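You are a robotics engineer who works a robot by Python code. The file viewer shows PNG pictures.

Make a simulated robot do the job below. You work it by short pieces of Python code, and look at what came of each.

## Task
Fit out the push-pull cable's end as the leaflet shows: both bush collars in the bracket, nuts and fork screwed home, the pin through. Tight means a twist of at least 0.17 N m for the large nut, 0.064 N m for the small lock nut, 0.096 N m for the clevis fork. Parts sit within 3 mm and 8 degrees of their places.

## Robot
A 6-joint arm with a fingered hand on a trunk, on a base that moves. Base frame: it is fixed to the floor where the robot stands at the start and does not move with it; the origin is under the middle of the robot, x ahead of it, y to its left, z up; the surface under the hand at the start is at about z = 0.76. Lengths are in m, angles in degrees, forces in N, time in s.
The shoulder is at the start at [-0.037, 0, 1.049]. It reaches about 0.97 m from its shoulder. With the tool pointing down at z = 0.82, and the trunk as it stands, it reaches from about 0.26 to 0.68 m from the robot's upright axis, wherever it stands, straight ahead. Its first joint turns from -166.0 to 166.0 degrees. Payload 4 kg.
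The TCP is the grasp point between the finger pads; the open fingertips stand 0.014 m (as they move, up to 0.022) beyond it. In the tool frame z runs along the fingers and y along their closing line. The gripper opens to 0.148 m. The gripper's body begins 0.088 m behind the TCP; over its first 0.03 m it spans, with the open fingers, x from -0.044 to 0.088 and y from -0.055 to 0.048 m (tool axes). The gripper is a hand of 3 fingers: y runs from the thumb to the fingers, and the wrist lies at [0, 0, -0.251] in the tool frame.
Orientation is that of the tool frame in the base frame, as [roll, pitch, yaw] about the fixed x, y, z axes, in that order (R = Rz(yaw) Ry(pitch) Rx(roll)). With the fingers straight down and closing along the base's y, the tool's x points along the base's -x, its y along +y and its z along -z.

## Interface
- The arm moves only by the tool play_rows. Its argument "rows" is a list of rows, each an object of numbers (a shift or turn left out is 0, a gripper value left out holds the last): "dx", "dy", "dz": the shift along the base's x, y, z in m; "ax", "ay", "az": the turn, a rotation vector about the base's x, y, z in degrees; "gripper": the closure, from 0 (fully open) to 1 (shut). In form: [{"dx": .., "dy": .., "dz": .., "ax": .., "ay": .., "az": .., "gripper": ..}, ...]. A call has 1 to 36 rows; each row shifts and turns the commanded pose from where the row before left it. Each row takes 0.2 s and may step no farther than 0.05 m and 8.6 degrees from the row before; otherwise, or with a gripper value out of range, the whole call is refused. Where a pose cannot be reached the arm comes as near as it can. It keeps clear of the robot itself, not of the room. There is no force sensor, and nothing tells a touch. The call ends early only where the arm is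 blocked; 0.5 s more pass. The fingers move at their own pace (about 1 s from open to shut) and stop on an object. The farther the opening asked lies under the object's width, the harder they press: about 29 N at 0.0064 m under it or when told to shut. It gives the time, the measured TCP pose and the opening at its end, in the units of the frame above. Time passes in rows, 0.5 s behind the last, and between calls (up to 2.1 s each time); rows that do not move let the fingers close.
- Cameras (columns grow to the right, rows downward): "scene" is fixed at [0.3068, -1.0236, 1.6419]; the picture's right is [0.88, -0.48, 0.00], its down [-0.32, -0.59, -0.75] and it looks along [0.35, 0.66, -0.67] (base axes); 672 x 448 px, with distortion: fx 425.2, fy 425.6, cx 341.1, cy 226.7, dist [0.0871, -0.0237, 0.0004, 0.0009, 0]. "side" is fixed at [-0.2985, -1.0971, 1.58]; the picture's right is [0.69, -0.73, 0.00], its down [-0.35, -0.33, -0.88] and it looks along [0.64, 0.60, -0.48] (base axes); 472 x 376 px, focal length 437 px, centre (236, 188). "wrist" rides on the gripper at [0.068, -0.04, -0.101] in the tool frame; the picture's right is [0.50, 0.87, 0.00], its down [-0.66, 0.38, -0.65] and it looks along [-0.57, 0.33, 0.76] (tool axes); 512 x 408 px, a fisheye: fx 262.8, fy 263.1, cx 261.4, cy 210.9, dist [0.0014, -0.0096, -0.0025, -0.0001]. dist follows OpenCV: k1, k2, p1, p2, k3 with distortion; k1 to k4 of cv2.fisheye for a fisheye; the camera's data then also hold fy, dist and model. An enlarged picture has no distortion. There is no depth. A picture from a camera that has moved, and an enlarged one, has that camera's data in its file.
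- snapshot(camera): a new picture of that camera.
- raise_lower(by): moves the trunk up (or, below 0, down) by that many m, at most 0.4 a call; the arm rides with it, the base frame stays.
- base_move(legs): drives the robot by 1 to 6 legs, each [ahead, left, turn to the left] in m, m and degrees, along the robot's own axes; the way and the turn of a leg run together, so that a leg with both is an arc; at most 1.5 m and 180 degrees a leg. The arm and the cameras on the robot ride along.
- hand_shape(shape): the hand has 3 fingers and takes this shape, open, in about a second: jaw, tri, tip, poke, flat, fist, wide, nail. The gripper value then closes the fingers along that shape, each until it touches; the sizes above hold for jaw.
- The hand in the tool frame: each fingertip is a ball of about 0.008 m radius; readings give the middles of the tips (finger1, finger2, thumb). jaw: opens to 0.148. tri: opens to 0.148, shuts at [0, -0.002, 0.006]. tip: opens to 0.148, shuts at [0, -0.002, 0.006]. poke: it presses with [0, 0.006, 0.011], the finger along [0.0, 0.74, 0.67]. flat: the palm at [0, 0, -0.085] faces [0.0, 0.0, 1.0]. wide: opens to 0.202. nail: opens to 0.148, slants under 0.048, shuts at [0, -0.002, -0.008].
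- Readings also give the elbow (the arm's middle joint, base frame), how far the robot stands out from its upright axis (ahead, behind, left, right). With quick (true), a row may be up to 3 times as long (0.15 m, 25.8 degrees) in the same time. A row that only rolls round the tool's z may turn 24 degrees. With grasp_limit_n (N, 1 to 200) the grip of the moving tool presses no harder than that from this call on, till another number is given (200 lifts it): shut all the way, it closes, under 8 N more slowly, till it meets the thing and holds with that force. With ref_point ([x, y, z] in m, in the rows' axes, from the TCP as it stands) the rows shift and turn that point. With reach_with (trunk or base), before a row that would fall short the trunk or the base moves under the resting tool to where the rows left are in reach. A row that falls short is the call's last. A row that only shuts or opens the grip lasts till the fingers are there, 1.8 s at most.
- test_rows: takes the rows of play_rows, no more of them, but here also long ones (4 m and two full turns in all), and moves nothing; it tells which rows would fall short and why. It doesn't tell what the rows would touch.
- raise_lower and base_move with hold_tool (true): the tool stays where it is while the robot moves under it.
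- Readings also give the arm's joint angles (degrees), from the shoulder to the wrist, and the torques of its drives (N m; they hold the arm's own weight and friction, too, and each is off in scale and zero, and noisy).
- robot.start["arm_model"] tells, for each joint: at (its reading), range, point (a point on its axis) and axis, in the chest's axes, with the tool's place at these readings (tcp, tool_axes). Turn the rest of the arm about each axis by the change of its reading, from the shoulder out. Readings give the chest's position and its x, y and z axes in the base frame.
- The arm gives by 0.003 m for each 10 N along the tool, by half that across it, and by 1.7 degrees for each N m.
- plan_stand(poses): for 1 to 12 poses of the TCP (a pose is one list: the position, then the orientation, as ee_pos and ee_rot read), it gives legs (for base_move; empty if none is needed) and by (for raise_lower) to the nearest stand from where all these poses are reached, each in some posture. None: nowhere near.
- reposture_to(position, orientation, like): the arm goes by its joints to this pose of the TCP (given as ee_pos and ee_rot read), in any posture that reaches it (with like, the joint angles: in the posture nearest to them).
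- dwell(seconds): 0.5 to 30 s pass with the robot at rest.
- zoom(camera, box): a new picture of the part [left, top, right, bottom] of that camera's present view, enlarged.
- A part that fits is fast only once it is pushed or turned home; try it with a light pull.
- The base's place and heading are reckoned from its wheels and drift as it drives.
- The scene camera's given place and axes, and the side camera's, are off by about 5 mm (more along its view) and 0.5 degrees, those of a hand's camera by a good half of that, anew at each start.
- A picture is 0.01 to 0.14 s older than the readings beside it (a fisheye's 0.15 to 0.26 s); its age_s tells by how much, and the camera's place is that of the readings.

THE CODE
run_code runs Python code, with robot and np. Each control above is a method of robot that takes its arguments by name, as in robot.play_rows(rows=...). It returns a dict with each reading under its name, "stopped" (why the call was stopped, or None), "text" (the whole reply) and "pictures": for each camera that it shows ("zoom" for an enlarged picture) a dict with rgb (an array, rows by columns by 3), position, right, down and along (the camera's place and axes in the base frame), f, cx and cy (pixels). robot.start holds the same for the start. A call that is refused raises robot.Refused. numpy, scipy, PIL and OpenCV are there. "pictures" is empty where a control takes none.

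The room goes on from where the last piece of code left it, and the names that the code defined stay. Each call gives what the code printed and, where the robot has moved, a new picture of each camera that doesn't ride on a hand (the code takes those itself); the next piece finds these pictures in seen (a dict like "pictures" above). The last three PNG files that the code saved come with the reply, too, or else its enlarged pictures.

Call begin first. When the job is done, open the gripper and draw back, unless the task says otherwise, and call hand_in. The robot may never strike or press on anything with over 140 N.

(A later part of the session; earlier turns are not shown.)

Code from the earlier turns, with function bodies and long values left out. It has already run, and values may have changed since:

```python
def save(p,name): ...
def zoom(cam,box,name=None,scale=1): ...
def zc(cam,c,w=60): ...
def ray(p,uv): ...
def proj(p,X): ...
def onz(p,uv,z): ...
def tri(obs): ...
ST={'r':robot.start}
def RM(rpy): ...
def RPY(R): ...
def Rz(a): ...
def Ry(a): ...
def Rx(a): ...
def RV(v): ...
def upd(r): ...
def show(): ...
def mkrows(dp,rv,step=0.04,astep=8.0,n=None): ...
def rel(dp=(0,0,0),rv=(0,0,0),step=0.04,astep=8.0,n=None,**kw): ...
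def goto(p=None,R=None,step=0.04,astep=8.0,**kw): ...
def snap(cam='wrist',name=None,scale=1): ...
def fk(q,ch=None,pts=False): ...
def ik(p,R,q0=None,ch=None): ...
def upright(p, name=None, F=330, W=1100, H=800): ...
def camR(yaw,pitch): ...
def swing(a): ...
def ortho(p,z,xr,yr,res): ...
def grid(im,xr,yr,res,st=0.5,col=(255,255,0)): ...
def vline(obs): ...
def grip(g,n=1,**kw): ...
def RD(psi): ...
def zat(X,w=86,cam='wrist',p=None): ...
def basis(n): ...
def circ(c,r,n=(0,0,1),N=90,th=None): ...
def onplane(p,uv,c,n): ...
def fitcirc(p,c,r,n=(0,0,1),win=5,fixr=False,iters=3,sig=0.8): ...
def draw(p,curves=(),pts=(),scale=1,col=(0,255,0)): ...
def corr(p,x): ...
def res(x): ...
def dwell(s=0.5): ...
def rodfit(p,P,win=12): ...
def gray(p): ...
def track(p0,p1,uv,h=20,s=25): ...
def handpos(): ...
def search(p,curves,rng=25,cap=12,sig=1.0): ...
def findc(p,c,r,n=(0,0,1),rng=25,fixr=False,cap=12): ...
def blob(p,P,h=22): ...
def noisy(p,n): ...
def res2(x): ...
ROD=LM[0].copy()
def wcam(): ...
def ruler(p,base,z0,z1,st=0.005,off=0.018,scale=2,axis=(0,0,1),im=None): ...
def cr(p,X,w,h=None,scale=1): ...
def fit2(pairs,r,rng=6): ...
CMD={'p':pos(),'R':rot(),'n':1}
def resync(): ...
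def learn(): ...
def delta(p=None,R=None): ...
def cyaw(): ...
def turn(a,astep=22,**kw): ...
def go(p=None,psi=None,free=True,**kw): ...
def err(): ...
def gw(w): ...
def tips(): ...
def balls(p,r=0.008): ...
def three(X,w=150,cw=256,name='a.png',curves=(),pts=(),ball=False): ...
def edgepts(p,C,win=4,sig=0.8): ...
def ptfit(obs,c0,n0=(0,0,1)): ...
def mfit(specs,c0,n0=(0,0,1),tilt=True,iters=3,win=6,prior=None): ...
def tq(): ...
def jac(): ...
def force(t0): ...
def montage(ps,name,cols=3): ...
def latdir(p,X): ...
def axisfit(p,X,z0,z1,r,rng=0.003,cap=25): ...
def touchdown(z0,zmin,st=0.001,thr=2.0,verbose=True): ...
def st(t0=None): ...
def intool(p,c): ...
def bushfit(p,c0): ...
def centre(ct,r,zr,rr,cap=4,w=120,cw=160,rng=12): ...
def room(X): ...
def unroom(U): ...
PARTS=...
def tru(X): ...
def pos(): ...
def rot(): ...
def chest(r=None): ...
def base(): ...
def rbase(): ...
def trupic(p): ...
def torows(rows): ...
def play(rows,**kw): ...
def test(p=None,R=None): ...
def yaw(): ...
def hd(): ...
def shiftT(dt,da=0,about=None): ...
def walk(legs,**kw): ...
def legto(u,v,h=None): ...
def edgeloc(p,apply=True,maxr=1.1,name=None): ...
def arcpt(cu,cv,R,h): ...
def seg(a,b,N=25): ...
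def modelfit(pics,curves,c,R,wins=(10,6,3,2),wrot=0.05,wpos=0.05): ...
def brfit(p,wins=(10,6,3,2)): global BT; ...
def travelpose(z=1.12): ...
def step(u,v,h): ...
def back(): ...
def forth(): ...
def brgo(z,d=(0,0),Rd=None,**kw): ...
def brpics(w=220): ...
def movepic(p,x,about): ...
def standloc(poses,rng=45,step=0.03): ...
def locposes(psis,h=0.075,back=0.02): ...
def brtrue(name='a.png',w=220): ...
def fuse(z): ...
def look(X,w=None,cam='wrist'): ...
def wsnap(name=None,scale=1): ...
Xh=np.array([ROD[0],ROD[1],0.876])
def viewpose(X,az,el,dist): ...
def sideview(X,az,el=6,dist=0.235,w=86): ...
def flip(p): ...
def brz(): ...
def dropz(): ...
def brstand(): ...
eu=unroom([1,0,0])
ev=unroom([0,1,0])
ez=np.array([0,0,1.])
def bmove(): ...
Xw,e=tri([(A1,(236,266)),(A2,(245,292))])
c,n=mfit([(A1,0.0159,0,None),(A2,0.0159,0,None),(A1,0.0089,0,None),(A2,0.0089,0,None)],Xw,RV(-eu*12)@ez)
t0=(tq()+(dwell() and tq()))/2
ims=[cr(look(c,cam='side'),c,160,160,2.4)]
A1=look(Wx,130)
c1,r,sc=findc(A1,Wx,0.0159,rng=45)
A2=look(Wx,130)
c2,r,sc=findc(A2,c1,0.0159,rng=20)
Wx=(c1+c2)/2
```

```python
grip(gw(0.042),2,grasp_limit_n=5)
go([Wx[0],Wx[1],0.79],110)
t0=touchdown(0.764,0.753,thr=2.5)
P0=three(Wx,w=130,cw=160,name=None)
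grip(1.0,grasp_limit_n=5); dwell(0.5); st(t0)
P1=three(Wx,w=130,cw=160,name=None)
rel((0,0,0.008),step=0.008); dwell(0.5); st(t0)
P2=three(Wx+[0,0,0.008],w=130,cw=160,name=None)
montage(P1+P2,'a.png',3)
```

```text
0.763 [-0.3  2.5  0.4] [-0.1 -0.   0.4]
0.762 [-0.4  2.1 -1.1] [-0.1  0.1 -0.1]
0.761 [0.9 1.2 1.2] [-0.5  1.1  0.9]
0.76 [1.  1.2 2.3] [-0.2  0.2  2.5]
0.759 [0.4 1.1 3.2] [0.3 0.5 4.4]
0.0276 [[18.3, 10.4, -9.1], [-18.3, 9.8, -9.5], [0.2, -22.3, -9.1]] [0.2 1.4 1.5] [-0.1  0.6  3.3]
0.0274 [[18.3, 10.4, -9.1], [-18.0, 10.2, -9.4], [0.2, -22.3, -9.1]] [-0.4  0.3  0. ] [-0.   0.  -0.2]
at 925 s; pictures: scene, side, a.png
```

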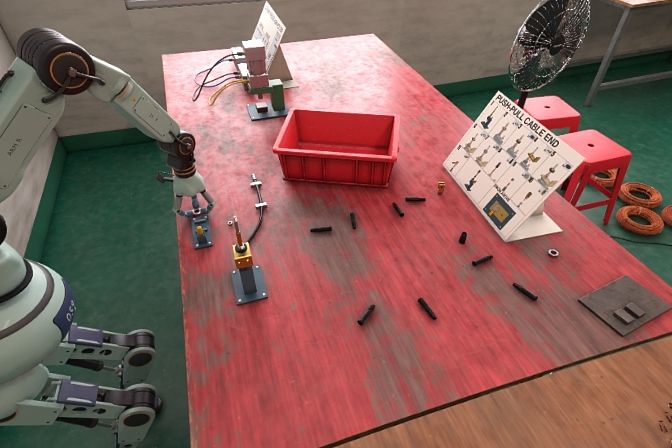

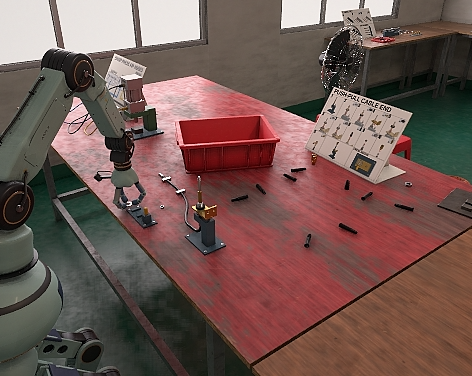

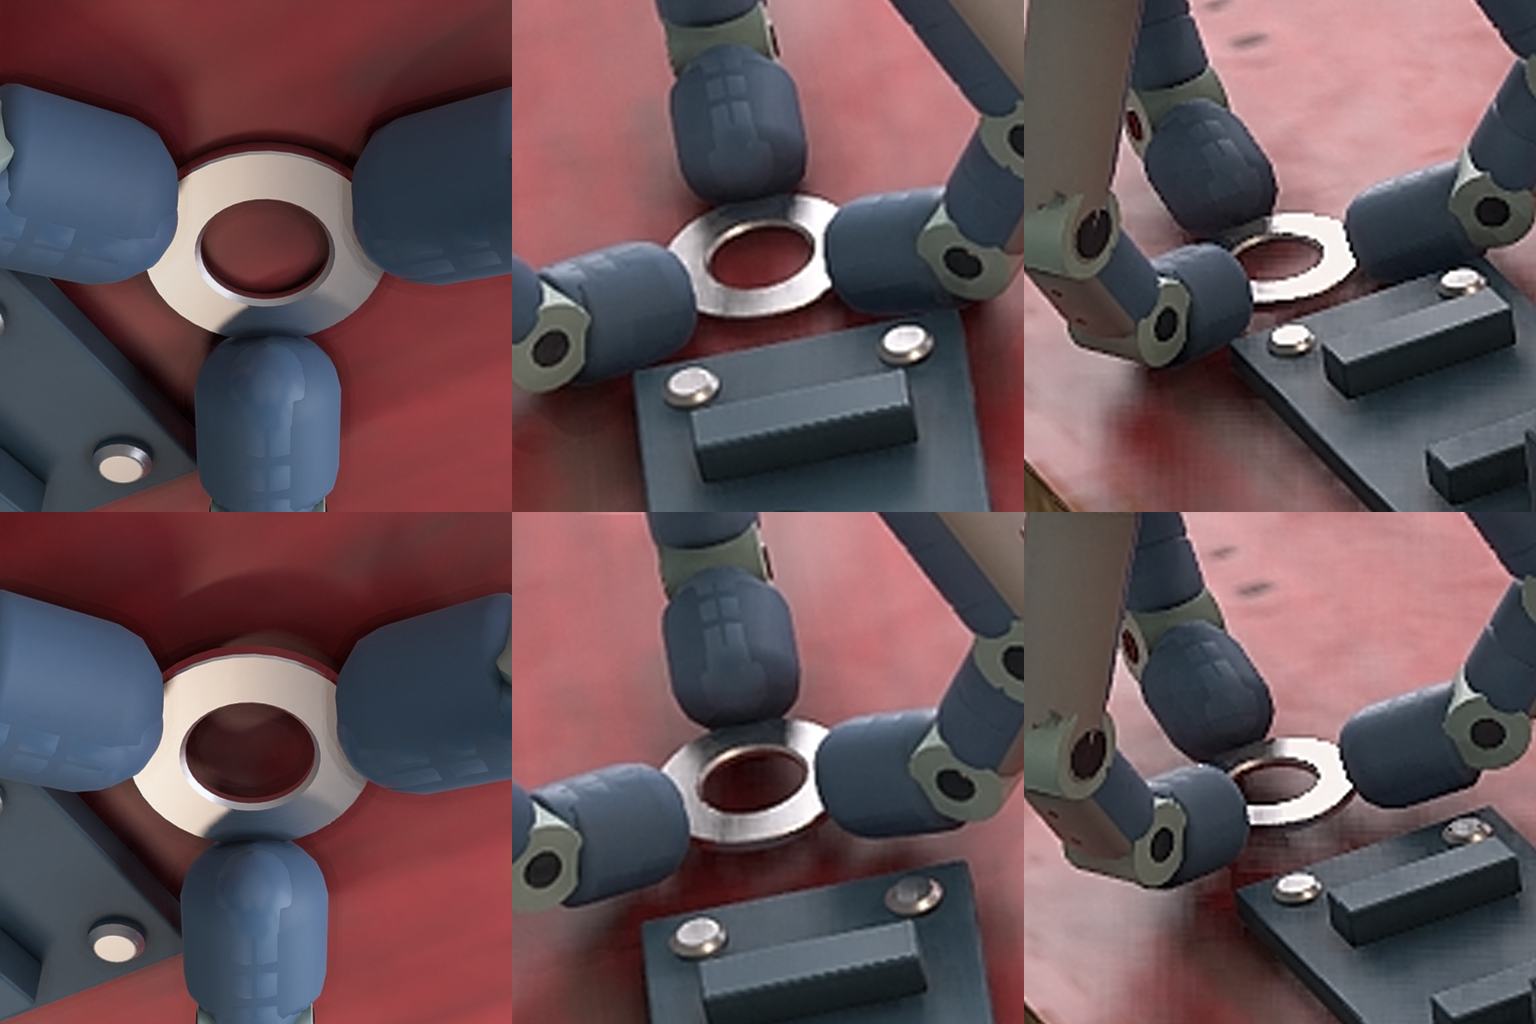

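```python
cts=[]
for i in range(5):
    p=look(pos(),130); c2,r,sc=findc(p,p['ee'][0]+[0,0,0.0015],0.0159,rng=14); cts.append(intool(p,c2)); print(np.round(cts[-1]*1000,2),round(r*1000,2),sc); dwell(2)
st()
ct=cts[-1]
if np.ptp(np.array(cts)[1:],axis=0).max()<0.0009:
    go(CMD['p']+[0.0,0,0.03],110,step=0.01); go([0.46,0.0,0.84],110,step=0.02)
    p=look(pos(),130); c2,r,sc=findc(p,p['ee'][0]+[0,0,0.0015],0.0159,rng=14); print(np.round(intool(p,c2)*1000,2),round(r*1000,2),sc)
    go([0.48,-0.14,1.005],110,step=0.02); go([ROD[0]+0.001,ROD[1],1.005],110,step=0.02); go([ROD[0]+0.001,ROD[1],0.991],110,step=0.01)
    e,ims,ct=centre(ct,0.0159,(0.94,0.965),0.0037,cap=12)
    montage(ims,'a.png')
```

```text
[-0.79 -0.53 -1.5 ] 15.96 0.63
[-0.79 -0.53 -1.5 ] 15.96 0.62
[-0.79 -0.53 -1.5 ] 15.96 0.63
[-0.79 -0.53 -1.5 ] 15.96 0.63
[-0.8  -0.53 -1.5 ] 15.96 0.62
0.0274 [[18.3, 10.4, -9.1], [-18.0, 10.2, -9.4], [0.2, -22.3, -9.1]] [-0.4  0.3  0. ] 
[-0.8  -0.62 -1.5 ] 15.94 0.63
off [-0.62 -0.45] tool [-0.7 -1.1 -1.3] 0.51 0.46 3.75 cmd [ 0.4603 -0.2324  0.9909]
at 945 s; pictures: scene, side, a.png
```

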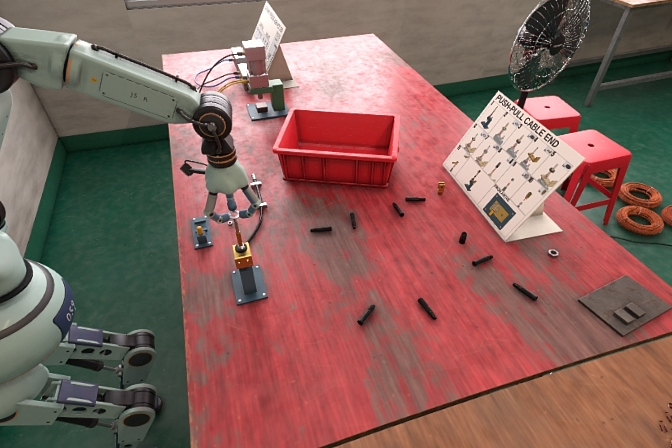

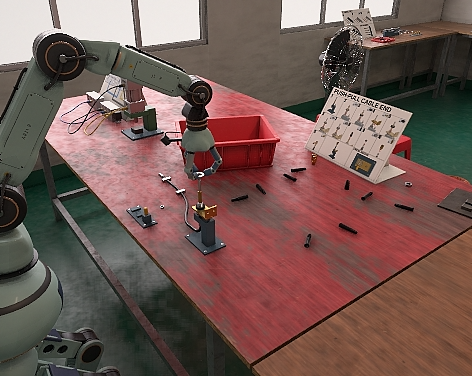

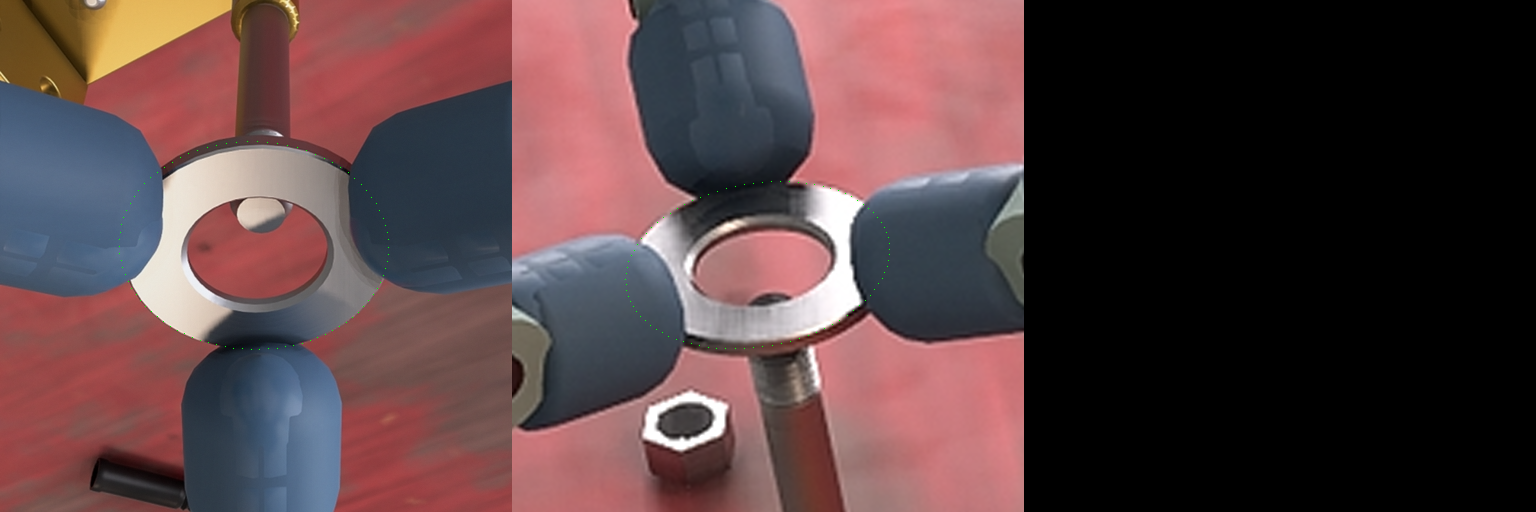

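```python
rel((-e[0],-e[1],0)); go([CMD['p'][0],CMD['p'][1],0.92],step=0.008); T0=tq(); go([CMD['p'][0],CMD['p'][1],0.8985],step=0.005); print(force(T0))
for i in range(6):
    e,ims,ct=centre(ct,0.0089,(0.912,0.932),0.0055,cap=12,rng=8)
    if np.linalg.norm(e)<0.0005 or np.linalg.norm(e)>0.003: break
    rel((-e[0]*0.8,-e[1]*0.8,0)); dwell()
for i in range(3):
    rel((0,0,-0.001)); dwell(); F=force(T0); print(np.round(CMD['p'][2],4),np.round(F,1))
    if F[2]>1.2: break
e,ims,ct=centre(ct,0.0089,(0.912,0.932),0.0055,cap=12,rng=8)
grip(gw(0.04),2); dwell(1)
Xs=np.array([ROD[0],ROD[1],0.888])
go([ROD[0],ROD[1],1.03],110,step=0.02); upd(robot.hand_shape(shape='tip'))
v1=flip(sideview(Xh+[0,0,0.006],100,2))
montage(ims+[cr(v1,Xh+[0,0,0.004],340,340,1.5)],'a.png',3)
```

```text
[0.0599 0.1411 0.4539]
off [0.76 0.2 ] tool [-1.2 -1.  -1. ] 0.76 0.75 5.45 cmd [ 0.4611 -0.2318  0.8984]
off [-0.16  0.11] tool [-1.5 -1.3 -0.9] 0.74 0.72 5.4 cmd [ 0.4605 -0.232   0.8984]
0.8974 [0.1 0.1 0.6]
0.8964 [-0.  -0.   1.4]
off [-0.23  0.19] tool [-1.5 -1.4 -0.9] 0.74 0.75 5.5 cmd [ 0.4605 -0.232   0.8964]
at 968 s; pictures: scene, side, a.png
```

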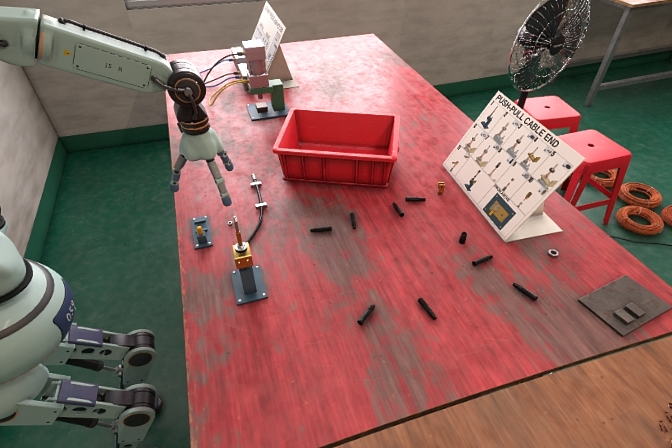

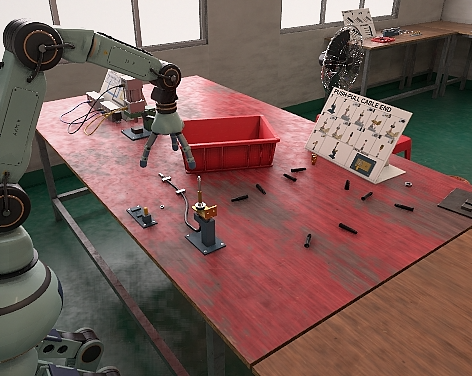

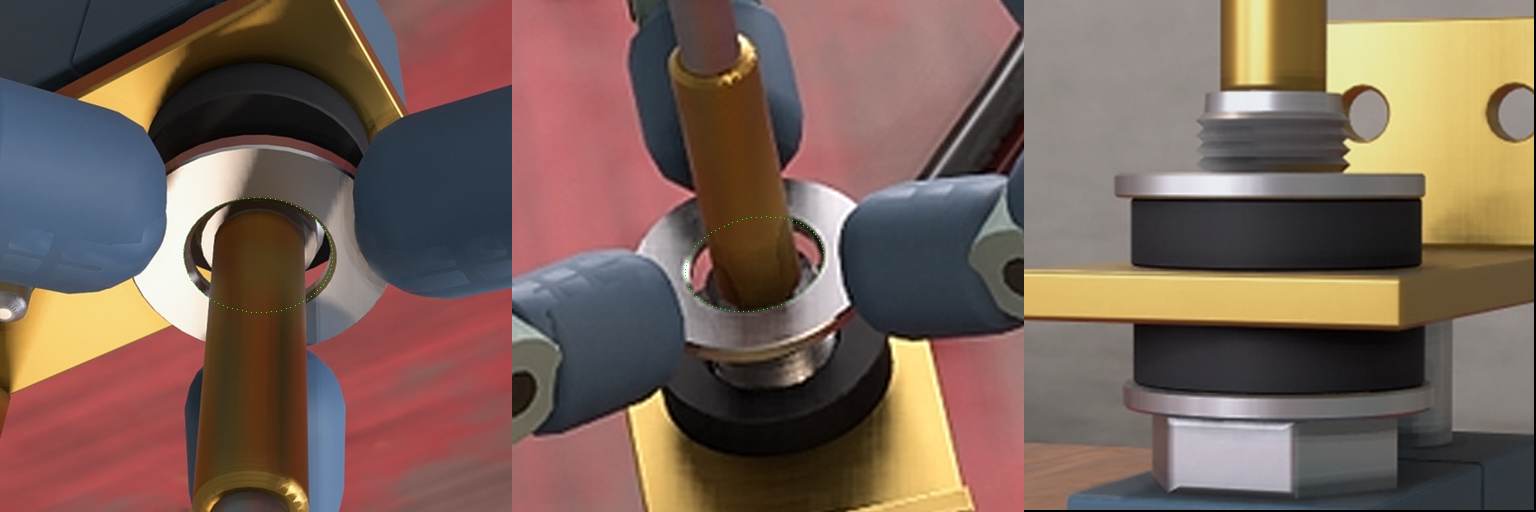

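```python
go(pos()+[0,0,0.08]); go(travelpose(1.15),hd()-30)
forth()
NUT=PARTS['nut'].copy()
go(unroom([1.34,-0.42,1.12]),hd()+0); grip(gw(0.07))
go(unroom([1.34,-0.40,0.93]),150)
N1=look(NUT,100); wsnap('b.png',1.5)
montage([N1,cr(look(NUT,cam='scene'),NUT,128,128,4)],'a.png',2)
```

```text
at [-0.014 -0.506 -0.432] fix [ 1.6  2.7 -0.3] w 0.1477
at [-0.009 -0.933  0.094] fix [1.2 7.7 0. ] w 0.1477
at [ 0.085 -1.177 44.995] fix [-1.1  1.3  0. ] w 0.1477
at [ 0.324 -1.277 89.564] fix [-0.8 -0.4 -0. ] w 0.1477
at [ 0.907 -1.276 89.636] fix [ 0.  -1.8 -0.1] w 0.1477
at [ 1.338 -1.276 89.717] fix [-25.   -1.2  -0. ] w 0.1477
at [ 1.54  -1.25  89.826] fix [-2.   1.2  0. ] w 0.1477
at [  1.689  -1.212 120.082] fix [-3.5 -3.1 -0. ] w 0.1477
at [  1.804  -1.101 151.756] fix [-4.1 -0.7  0.5] w 0.1477
at [  1.848  -0.934 180.887] fix [ 0.2 -2.2  0.1] w 0.1477
at [  1.857  -0.461 179.617] fix [-0.1 -9.8 -0.2] w 0.1477
at 1022 s; pictures: scene, side, b.png, a.png
```

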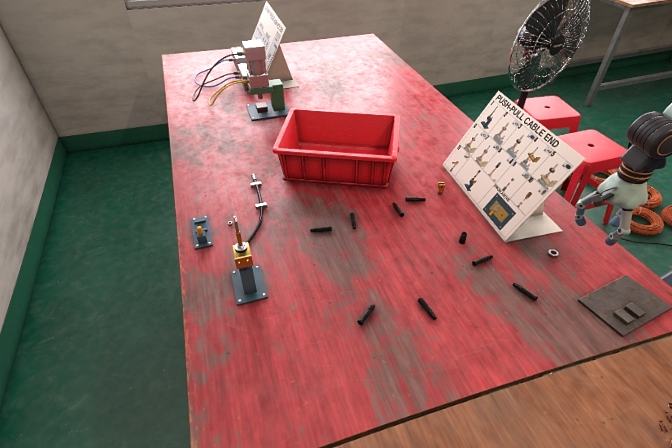

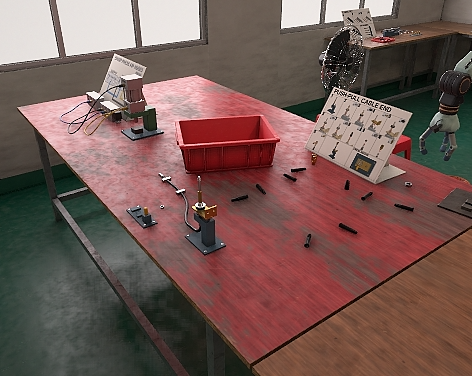

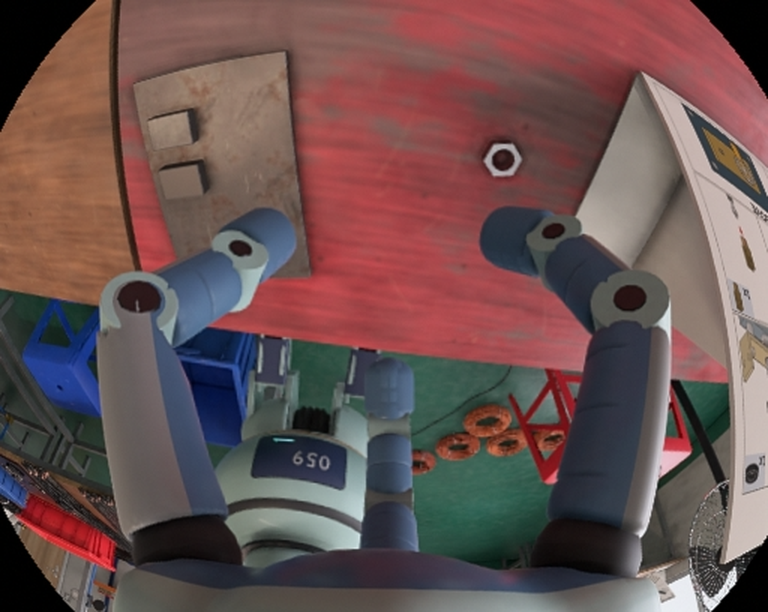

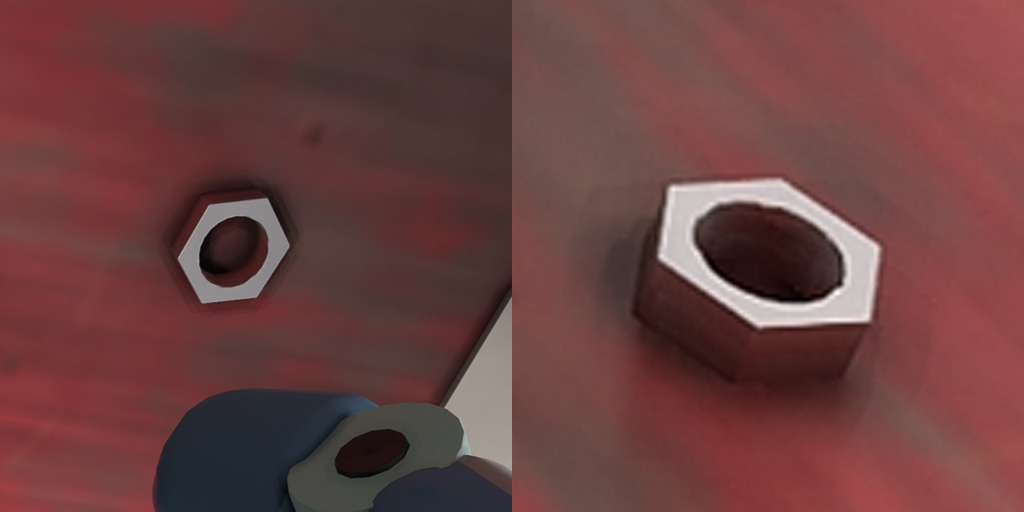

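```python
Wa=wsnap()
go(unroom([1.36,-0.385,0.88]),210); N2=look(NUT,100); Wb=wsnap('b.png',1.5)
def hexm(af,N=10):
    R=af/np.sqrt(3); V=[np.array([R*np.cos(np.radians(30+60*k)),R*np.sin(np.radians(30+60*k)),0]) for k in range(7)]
    return [seg(V[k],V[k+1],N) for k in range(6)]   # flats face 0, 60, ...
cs=np.array([onz(N1,uv,0.769) for uv in [(210,204),(266,198),(290,245),(257,297),(201,303),(177,258)]]); c0=cs.mean(0)
an=np.degrees(np.arctan2(cs[:,1]-c0[1],cs[:,0]-c0[0])); print(c0,np.linalg.norm(cs-c0,axis=1),an%60)
a0=np.mean(an%60)-30
c2,r,sc=findc(N2,c0,0.0081,rng=40); print(c2,r,sc)
print(tri([(N1,proj(N1,findc(N1,c0,0.0081,rng=4)[0])),(N2,proj(N2,c2))]))
c,R,q=modelfit([N1,N2],[hexm(0.0236)+[circ([0,0,0],0.0081,N=40)]]*2,(c0+c2)/2,Rz(a0),wrot=0.3); print(c,room(c),RPY(R),q)
NUT=c.copy(); NA=RPY(R)[2]
print('leaflet corner',room(onz(Wa,(641/1.5,72/1.5),0.76)))
montage([draw(p,[c+C@R.T for C in hexm(0.0236)]) for p in (N1,N2)],'a.png',2)
```

```text
[ 1.2486 -0.5543  0.769 ] [0.0136 0.0135 0.0138 0.0138 0.0138 0.0138] [35.1655 36.5958 36.6701 36.641  35.3827 36.0104]
[ 1.2479 -0.5543  0.769 ] 0.008508171856538469 0.87
(array([ 1.248 , -0.5548,  0.7701]), [0.31, 0.31])
[ 1.2482 -0.5547  0.7699] [ 1.3273 -0.3226  0.7699] [ 2.6397 -1.7134  5.7298] 0.6686046511627907
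leaflet corner [ 1.2276 -0.2347  0.76  ]
at 1024 s; pictures: scene, side, b.png, a.png
```

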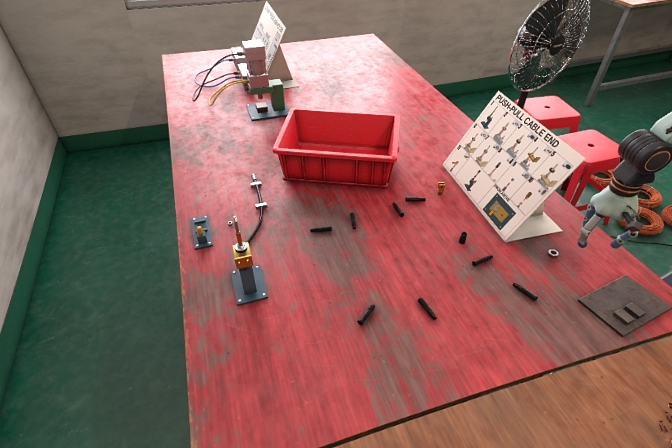

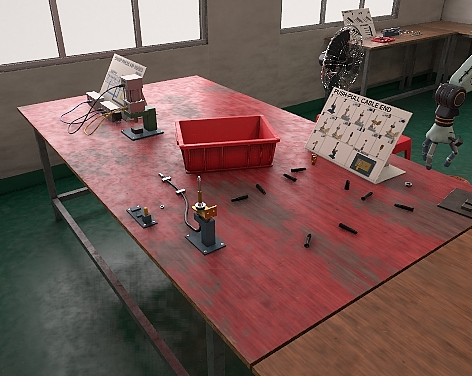

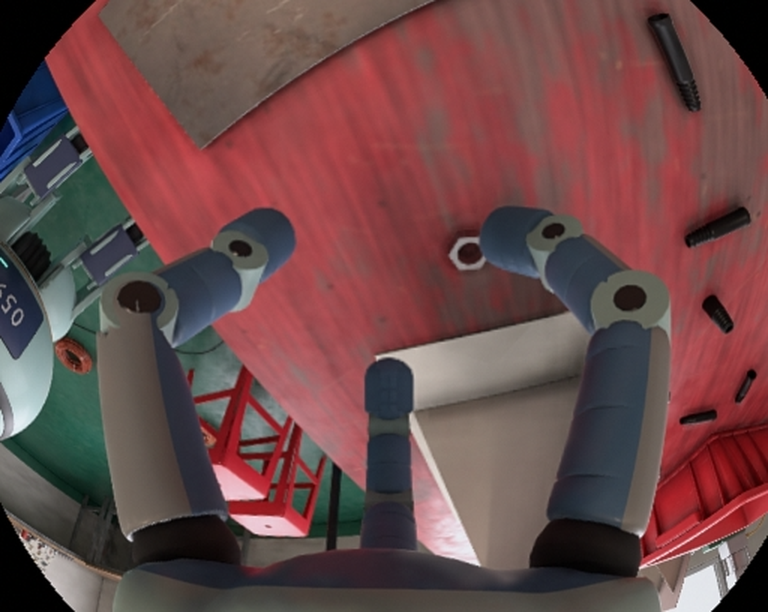

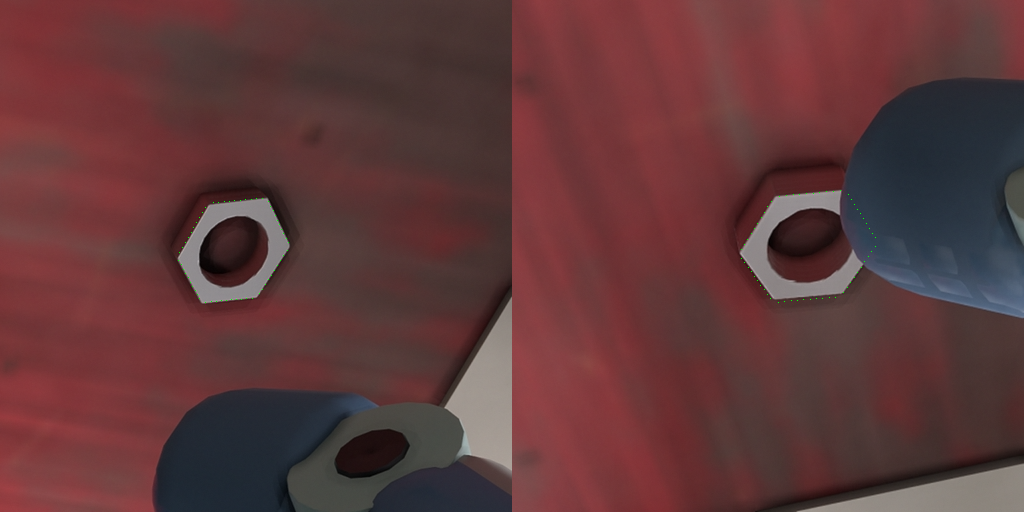

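```python
go(unroom([1.34,-0.40,0.85]),156); upd(robot.hand_shape(shape='nail')); grip(gw(0.036),2,grasp_limit_n=6)
go(unroom([1.33,-0.36,0.80]),156); go([NUT[0],NUT[1],0.785],156,step=0.01)
p=look(NUT,120); c,R,q=modelfit([p],[hexm(0.0237)+[circ([0,0,0],0.0085,N=40)]],[NUT[0],NUT[1],0.7697],Rz(NA),wrot=0.5); print(c,RPY(R),q,err())
c2,r,sc=findc(p,[NUT[0],NUT[1],0.7697],0.0085,rng=20); print(c2,r,sc)
go([c2[0],c2[1],0.785],156)
t0=touchdown(0.764,0.753,thr=1.6)
grip(1.0,grasp_limit_n=6); dwell(0.5); st(t0)
rel((0,0,0.012),step=0.006); dwell(0.5); st(t0)
for i in range(5):
    p=look(pos()+[0,0,0.006],120); c2,r,sc=findc(p,p['ee'][0]+[0,0,0.0095],0.0085,rng=14); print(np.round(intool(p,c2)*1000,2),round(r*1000,2),sc); dwell(3)
st()
montage([draw(p,[circ(c2,r)]),cr(look(pos(),cam='scene'),pos(),160,160,3.2),cr(look(pos(),cam='side'),pos(),160,160,3.2)],'a.png',3)
```

```text
[ 1.2472 -0.5555  0.7704] [-0.0799  0.2745  5.8842] 0.9433962264150944 (array([-0.3, -1.3,  0.2]), array([-0.03, -0.08,  0.01]))
[ 1.2477 -0.5555  0.7697] 0.008510130254777065 1.0
0.763 [-0.3 -0.4  1.1] [ 0.1 -0.1 -0.1]
0.762 [-0.3  1.1 -0.4] [ 0.1 -0.   0.1]
0.761 [-0.2  0.2  0.5] [-0.1 -0.1  0. ]
0.76 [ 1.  -1.5  1.4] [-0.1  0.2  0.8]
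0.759 [ 0.9 -1.2  1.9] [-0.2  0.1  2.5]
0.0233 [[16.2, 8.7, -8.6], [-14.7, 8.0, -9.2], [-0.4, -19.6, -9.4]] [ 0.2 -0.5  1.4] [0.6 0.6 1.6]
0.0229 [[14.7, 7.6, -8.4], [-14.7, 8.0, -9.2], [0.0, -19.3, -10.5]] [ 1.1  0.5 -1.9] [-0.1 -0.1 -0.3]
[-1.22 -0.19 -9.5 ] 8.58 0.99
[-1.22 -0.19 -9.5 ] 8.58 1.0
[-0.65 -1.4  -9.5 ] 8.46 0.89
[-0.84 -0.88 -9.5 ] 8.63 0.99
[-0.21 -0.37 -9.5 ] 8.42 0.97
0.0219 [[15.1, 7.7, -8.8], [-14.9, 8.2, -9.5], [-0.5, -19.0, -8.8]] [ 1.1  0.5 -1.9]
at 1057 s; pictures: scene, side, a.png
```

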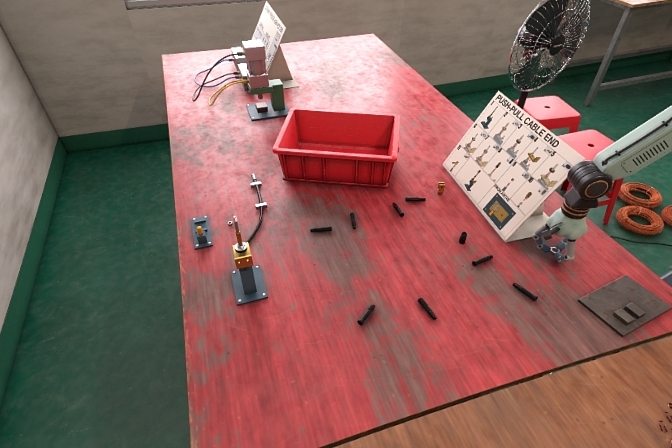

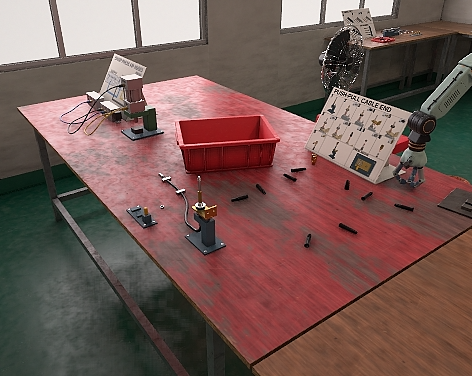

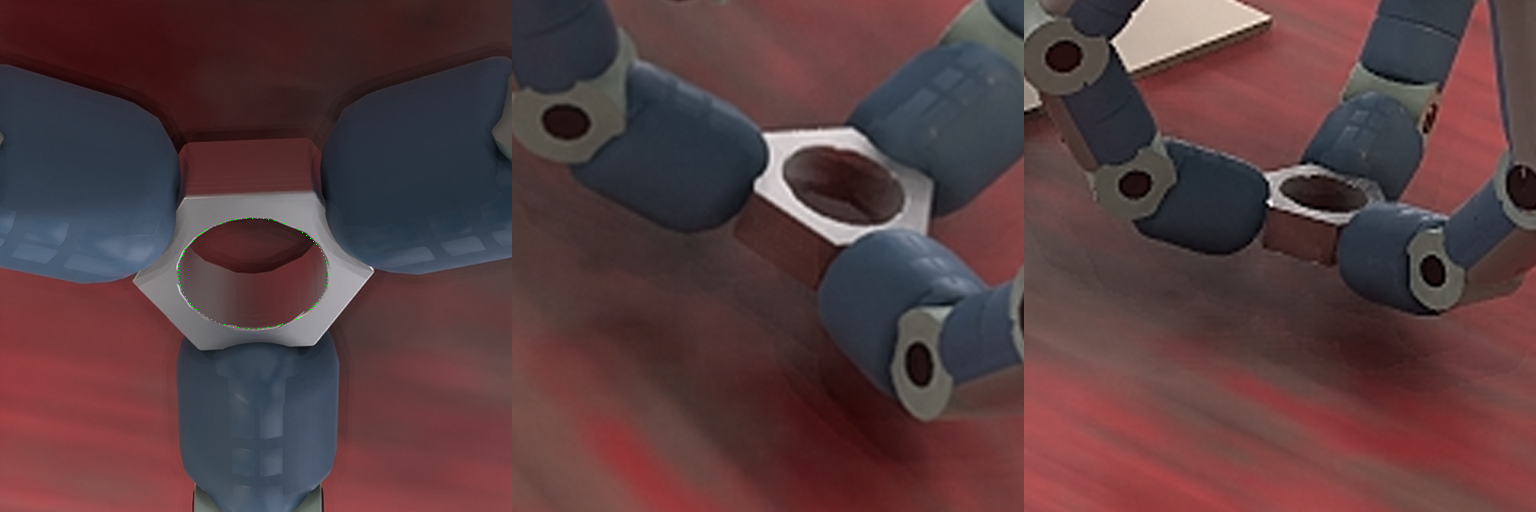

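```python
NM=hexm(0.0237)+[circ([0,0,0],0.0085,N=40)]
NT=(np.array([-0.0005,-0.0005,-0.0095]),p['ee'][1].T@Rz(NA))
def nutfit(M=None,w=110,wins=(14,8,4,2)):
    global NT
    p=look(pos()+rot()@NT[0],w); t,Rt=p['ee']
    c,R,q=modelfit([p],[M or NM],t+Rt@NT[0],Rt@NT[1],wins=wins,wrot=0.15,wpos=0.3); NT=(intool(p,c),Rt.T@R)
    print('in tool',np.round(NT[0]*1000,1),'rpy',np.round(RPY(R),1),round(q,2),'w',ST['r']['grip_width'],np.round(np.array(ST['r']['fingertips'])[:,2]*1000,1)); return p,c,R
for i in range(8):
    p,c,R=nutfit(); dwell(5)
montage([draw(p,[c+C@R.T for C in NM]),cr(look(pos(),cam='scene'),pos(),160,160,3.2),cr(look(pos(),cam='side'),pos(),160,160,3.2)],'a.png',3)
```

```text
in tool [-0.5 -0.5 -9.8] rpy [-0.7  0.4  6.5] 0.85 w 0.0219 [-8.8 -9.5 -8.8]
in tool [-0.4 -0.5 -9.9] rpy [-0.6  0.6  6.5] 0.77 w 0.0223 [-8.8 -9.2 -8.6]
in tool [ -0.4  -1.2 -10. ] rpy [ 1.6 -1.1  6.6] 0.81 w 0.0221 [-8.8 -9.2 -9.3]
in tool [ -0.5  -0.9 -10.2] rpy [ 0.5 -0.1  6.3] 0.84 w 0.0225 [-8.6 -8.8 -9.3]
in tool [ -0.4  -0.8 -10.2] rpy [ 0.3 -0.2  6.7] 0.79 w 0.0225 [-8.7 -9.1 -9.3]
in tool [ -0.6  -1.  -10.1] rpy [ 0.5 -0.1  5.7] 0.85 w 0.0225 [-8.7 -9.1 -9.3]
in tool [ -0.5  -0.9 -10. ] rpy [0.3 0.5 6. ] 0.81 w 0.0221 [-9.5 -8.8 -9.3]
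in tool [-0.2 -1.1 -9.9] rpy [-0.6 -0.9  7.1] 0.81 w 0.022 [-8.5 -9.2 -9.3]
at 1097 s; pictures: scene, side, a.png
```

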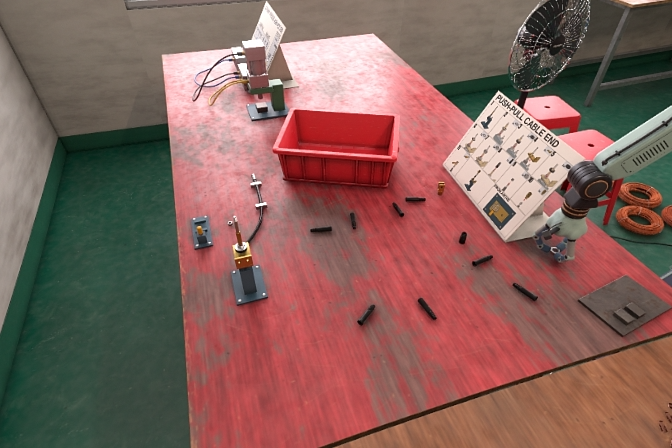

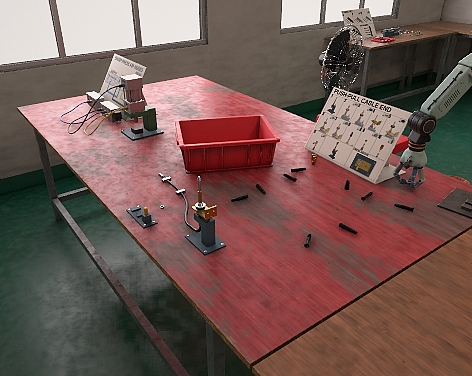

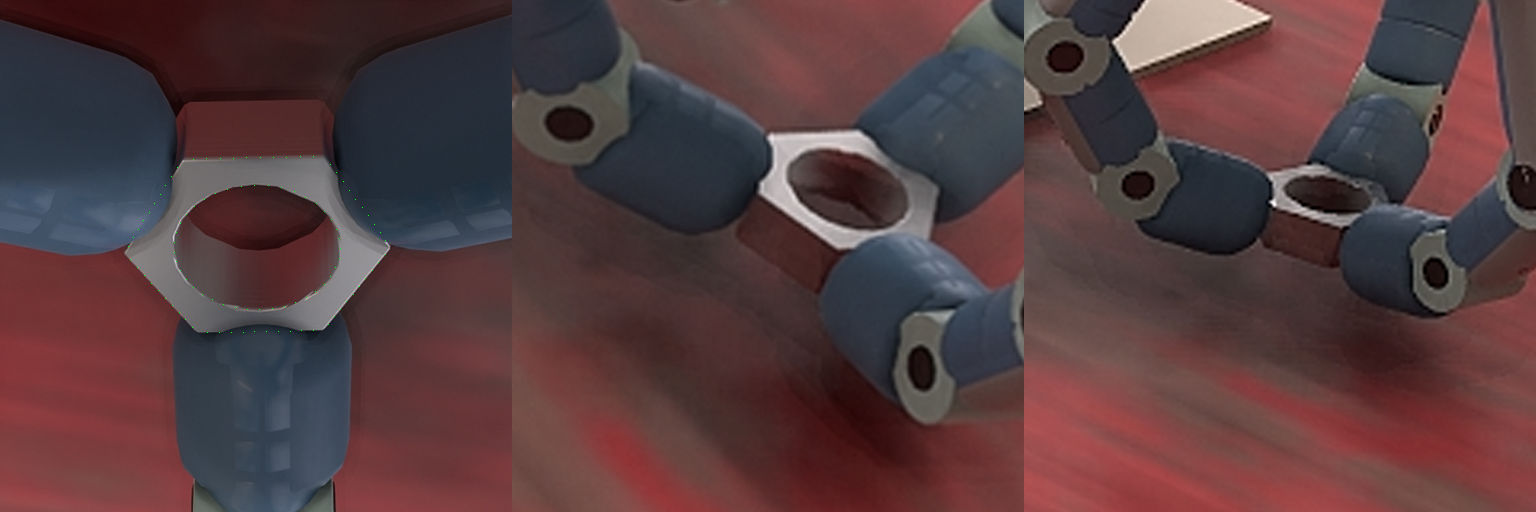

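```python
go(unroom([1.34,-0.40,0.80]),156,step=0.02); go(travelpose(1.08),hd()-30,step=0.025)
NT=(NT[0],NT[1]); nutfit()
back(); nutfit(); step(0.02,-0.08,0)
standloc(locposes([-30,40,110,170,100,30],h=0.06,back=0.035))
p,c,R=nutfit()
montage([draw(p,[c+C@R.T for C in NM])],'a.png',1)
```

```text
in tool [-0.4 -1.4 -9.9] rpy [  0.8  -1.1 -10.1] 0.83 w 0.0226 [-9.  -8.  -8.9]
at [  1.846  -0.444 180.422] fix [-0.1 -0.6  0.3] w 0.0221
at [  1.853  -0.931 180.175] fix [-2.7  9.  -0. ] w 0.0221
at [  1.801  -1.102 149.352] fix [ 0.7  3.2 -0.2] w 0.0222
at [  1.692  -1.212 118.842] fix [ 5.4 -0.5 -0.5] w 0.0221
at [ 1.533 -1.254 90.03 ] fix [ 0.3 -1.1 -0. ] w 0.0227
at [ 0.876 -1.273 90.078] fix [ 0.   0.1 -0.2] w 0.0219
at [ 0.469 -1.283 90.284] fix [26.9 -1.8 -0.1] w 0.0219
at [ 0.326 -1.272 90.043] fix [ 0.9 -2.3  0.2] w 0.0219
at [ 0.098 -1.181 44.845] fix [ 4.9  2.2 -0.1] w 0.0223
at [-0.015 -0.934 -0.276] fix [ 1.  -4.  -0.2] w 0.0221
at [-0.004 -0.49   0.196] fix [ 1.9 -6.9 -0.1] w 0.0221
in tool [-0.4 -1.3 -9.9] rpy [  0.   -0.1 169.7] 0.78 w 0.0221 [-8.7 -9.7 -8.9]
at [ 0.019 -0.073  0.039] fix [-1.4 -8.2 -0.1] w 0.0221
-30 rod False [0. 0. 0.] 3.19 bolts 2
40 rod True [-0.2  2.8  0. ] 2.98 bolts 2
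110 rod True [-0.7  2.8  0. ] 2.99 bolts 1
170 rod True [-0.8  1.1  0. ] 3.12 bolts 0
100 rod True [-0.8  2.8  0. ] 2.99 bolts 2
30 rod True [0.4 3.2 0. ] 2.99 bolts 3
fix [-0.34  2.43 -1.21  0.04] sd [0.33 0.39 0.76 0.13] res 0.32
base [ 0.0179 -0.0713  0.0821] {'a': np.float64(-2.317884422705662), 't': array([ 0.0415,  0.0161, -0.0002])}
in tool [  0.1  -1.5 -10.2] rpy [   1.1   -0.6 -119.3] 0.79 w 0.0221 [-8.7 -9.7 -9.3]
at 1162 s; pictures: scene, side, a.png
```

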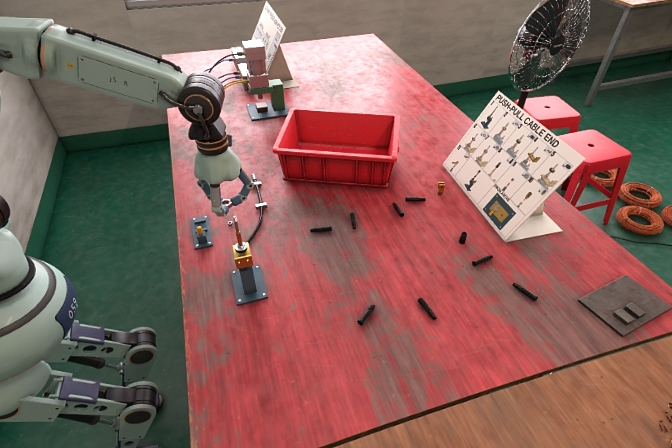

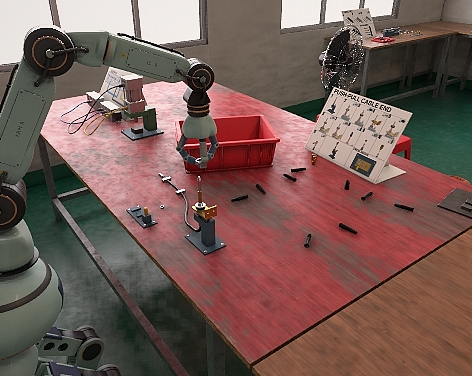

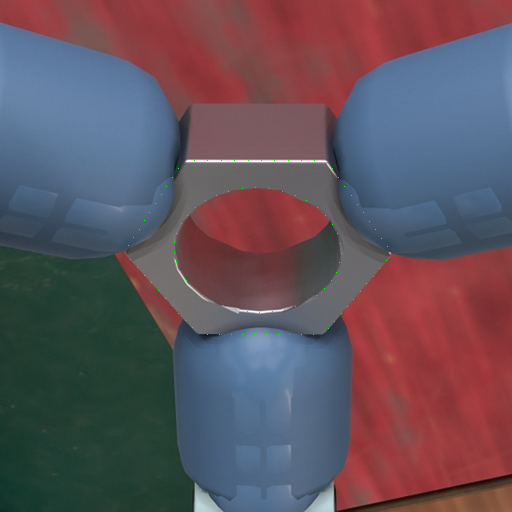

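```python
go([ROD[0]+0.0015,ROD[1],1.02],110); go([ROD[0]+0.0015,ROD[1],0.992],110,step=0.01)
ct=NT[0].copy()
e,ims,ct=centre(ct,0.0085,(0.94,0.965),0.0037,cap=12)
if np.linalg.norm(e)<0.003:
    rel((-e[0],-e[1],0)); go([CMD['p'][0],CMD['p'][1],0.92],step=0.008); T0=tq(); go([CMD['p'][0],CMD['p'][1],0.899],step=0.005); print(force(T0))
    for i in range(6):
        e,ims,ct=centre(ct,0.0085,(0.915,0.932),0.0055,cap=12)
        if np.linalg.norm(e)<0.0005 or np.linalg.norm(e)>0.003: break
        rel((-e[0]*0.8,-e[1]*0.8,0)); dwell()
print(force(T0))
montage(ims+[cr(look(pos(),cam='side'),pos(),160,160,3.2)],'a.png')
```

```text
off [ 0.03 -0.51] tool [-0.3 -1.3 -9.7] 1.0 0.9 3.75 cmd [ 0.4609 -0.2326  0.992 ]
[-0.1271  0.4293  0.312 ]
off [-0.54 -0.76] tool [-0.5 -1.6 -9.6] 0.76 0.79 5.45 cmd [ 0.4609 -0.2323  0.899 ]
off [-0.04  0.27] tool [-0.9 -1.2 -8.8] 0.77 0.79 5.5 cmd [ 0.4613 -0.2317  0.899 ]
[-0.1378  0.1711  0.9048]
at 1172 s; pictures: scene, side, a.png
```

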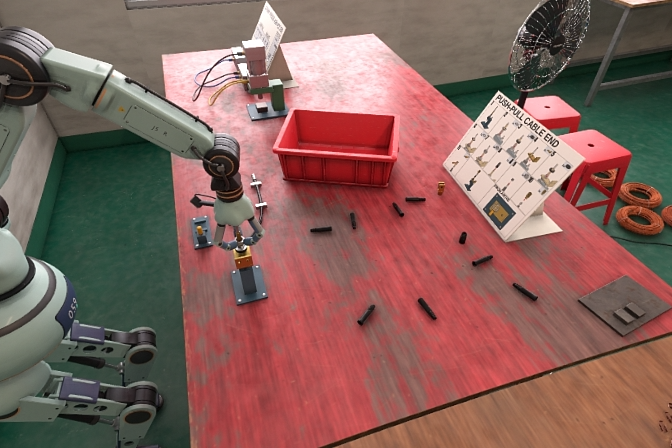

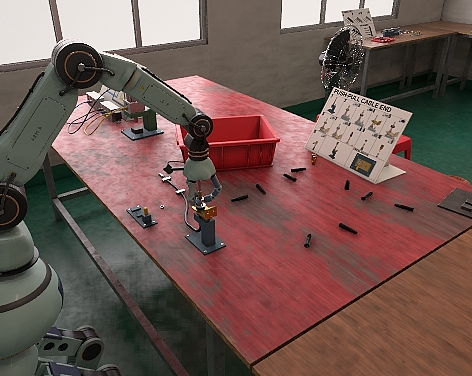

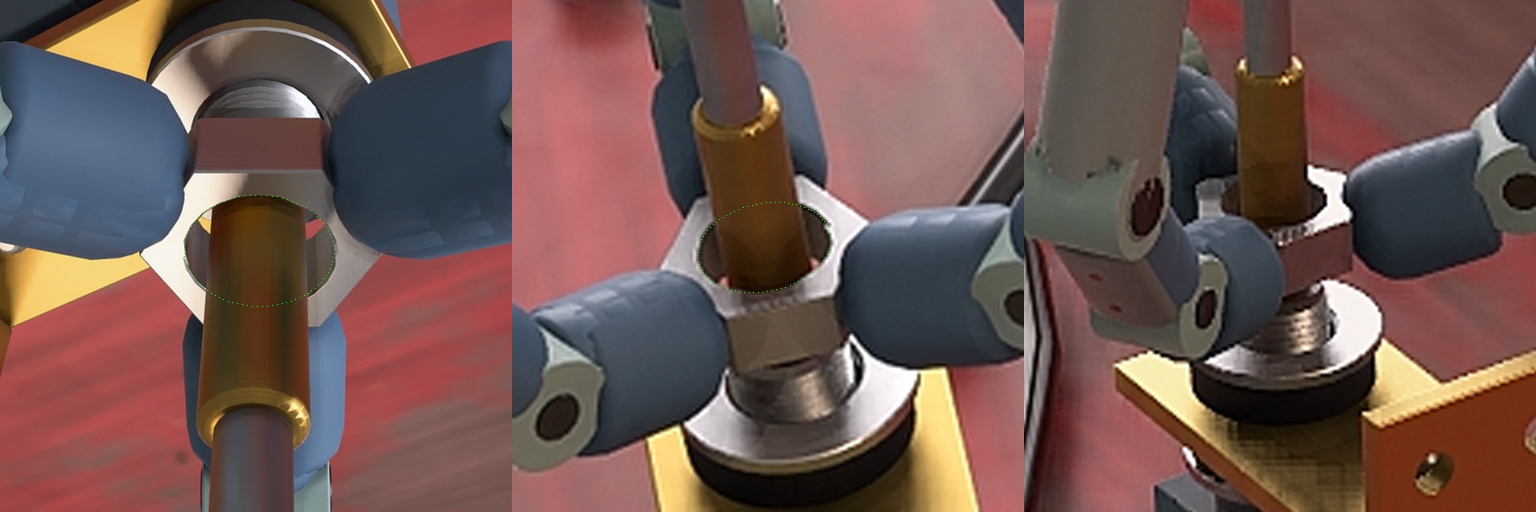

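```python
for i in range(5):
    rel((0,0,-0.001)); dwell(); F=force(T0); print(np.round(CMD['p'][2],4),np.round(F,1))
    if F[2]>2: break
e,ims,ct=centre(ct,0.0085,(0.915,0.932),0.0055,cap=12)
grip(gw(0.034),2); dwell(1)
go([ROD[0],ROD[1],1.03],110,step=0.02); upd(robot.hand_shape(shape='tip'))
v1=flip(sideview(Xh+[0,0,0.012],100,2))
montage([ruler(cr(v1,Xh+[0,0,0.012],330,280,3),ROD*[1,1,0],0.872,0.908,st=0.002,scale=1,off=0.018)],'a.png',1)
```

```text
0.898 [-0.1  0.1  0.8]
0.897 [-0.2 -0.1  1. ]
0.896 [-0.1  0.   0.7]
0.895 [-0.1  0.   0.9]
0.894 [0.1 0.2 2. ]
off [-0.35  0.59] tool [-1.1 -1.1 -8.6] 0.68 0.51 5.45 cmd [ 0.4613 -0.2317  0.894 ]
at 1191 s; pictures: scene, side, a.png
```

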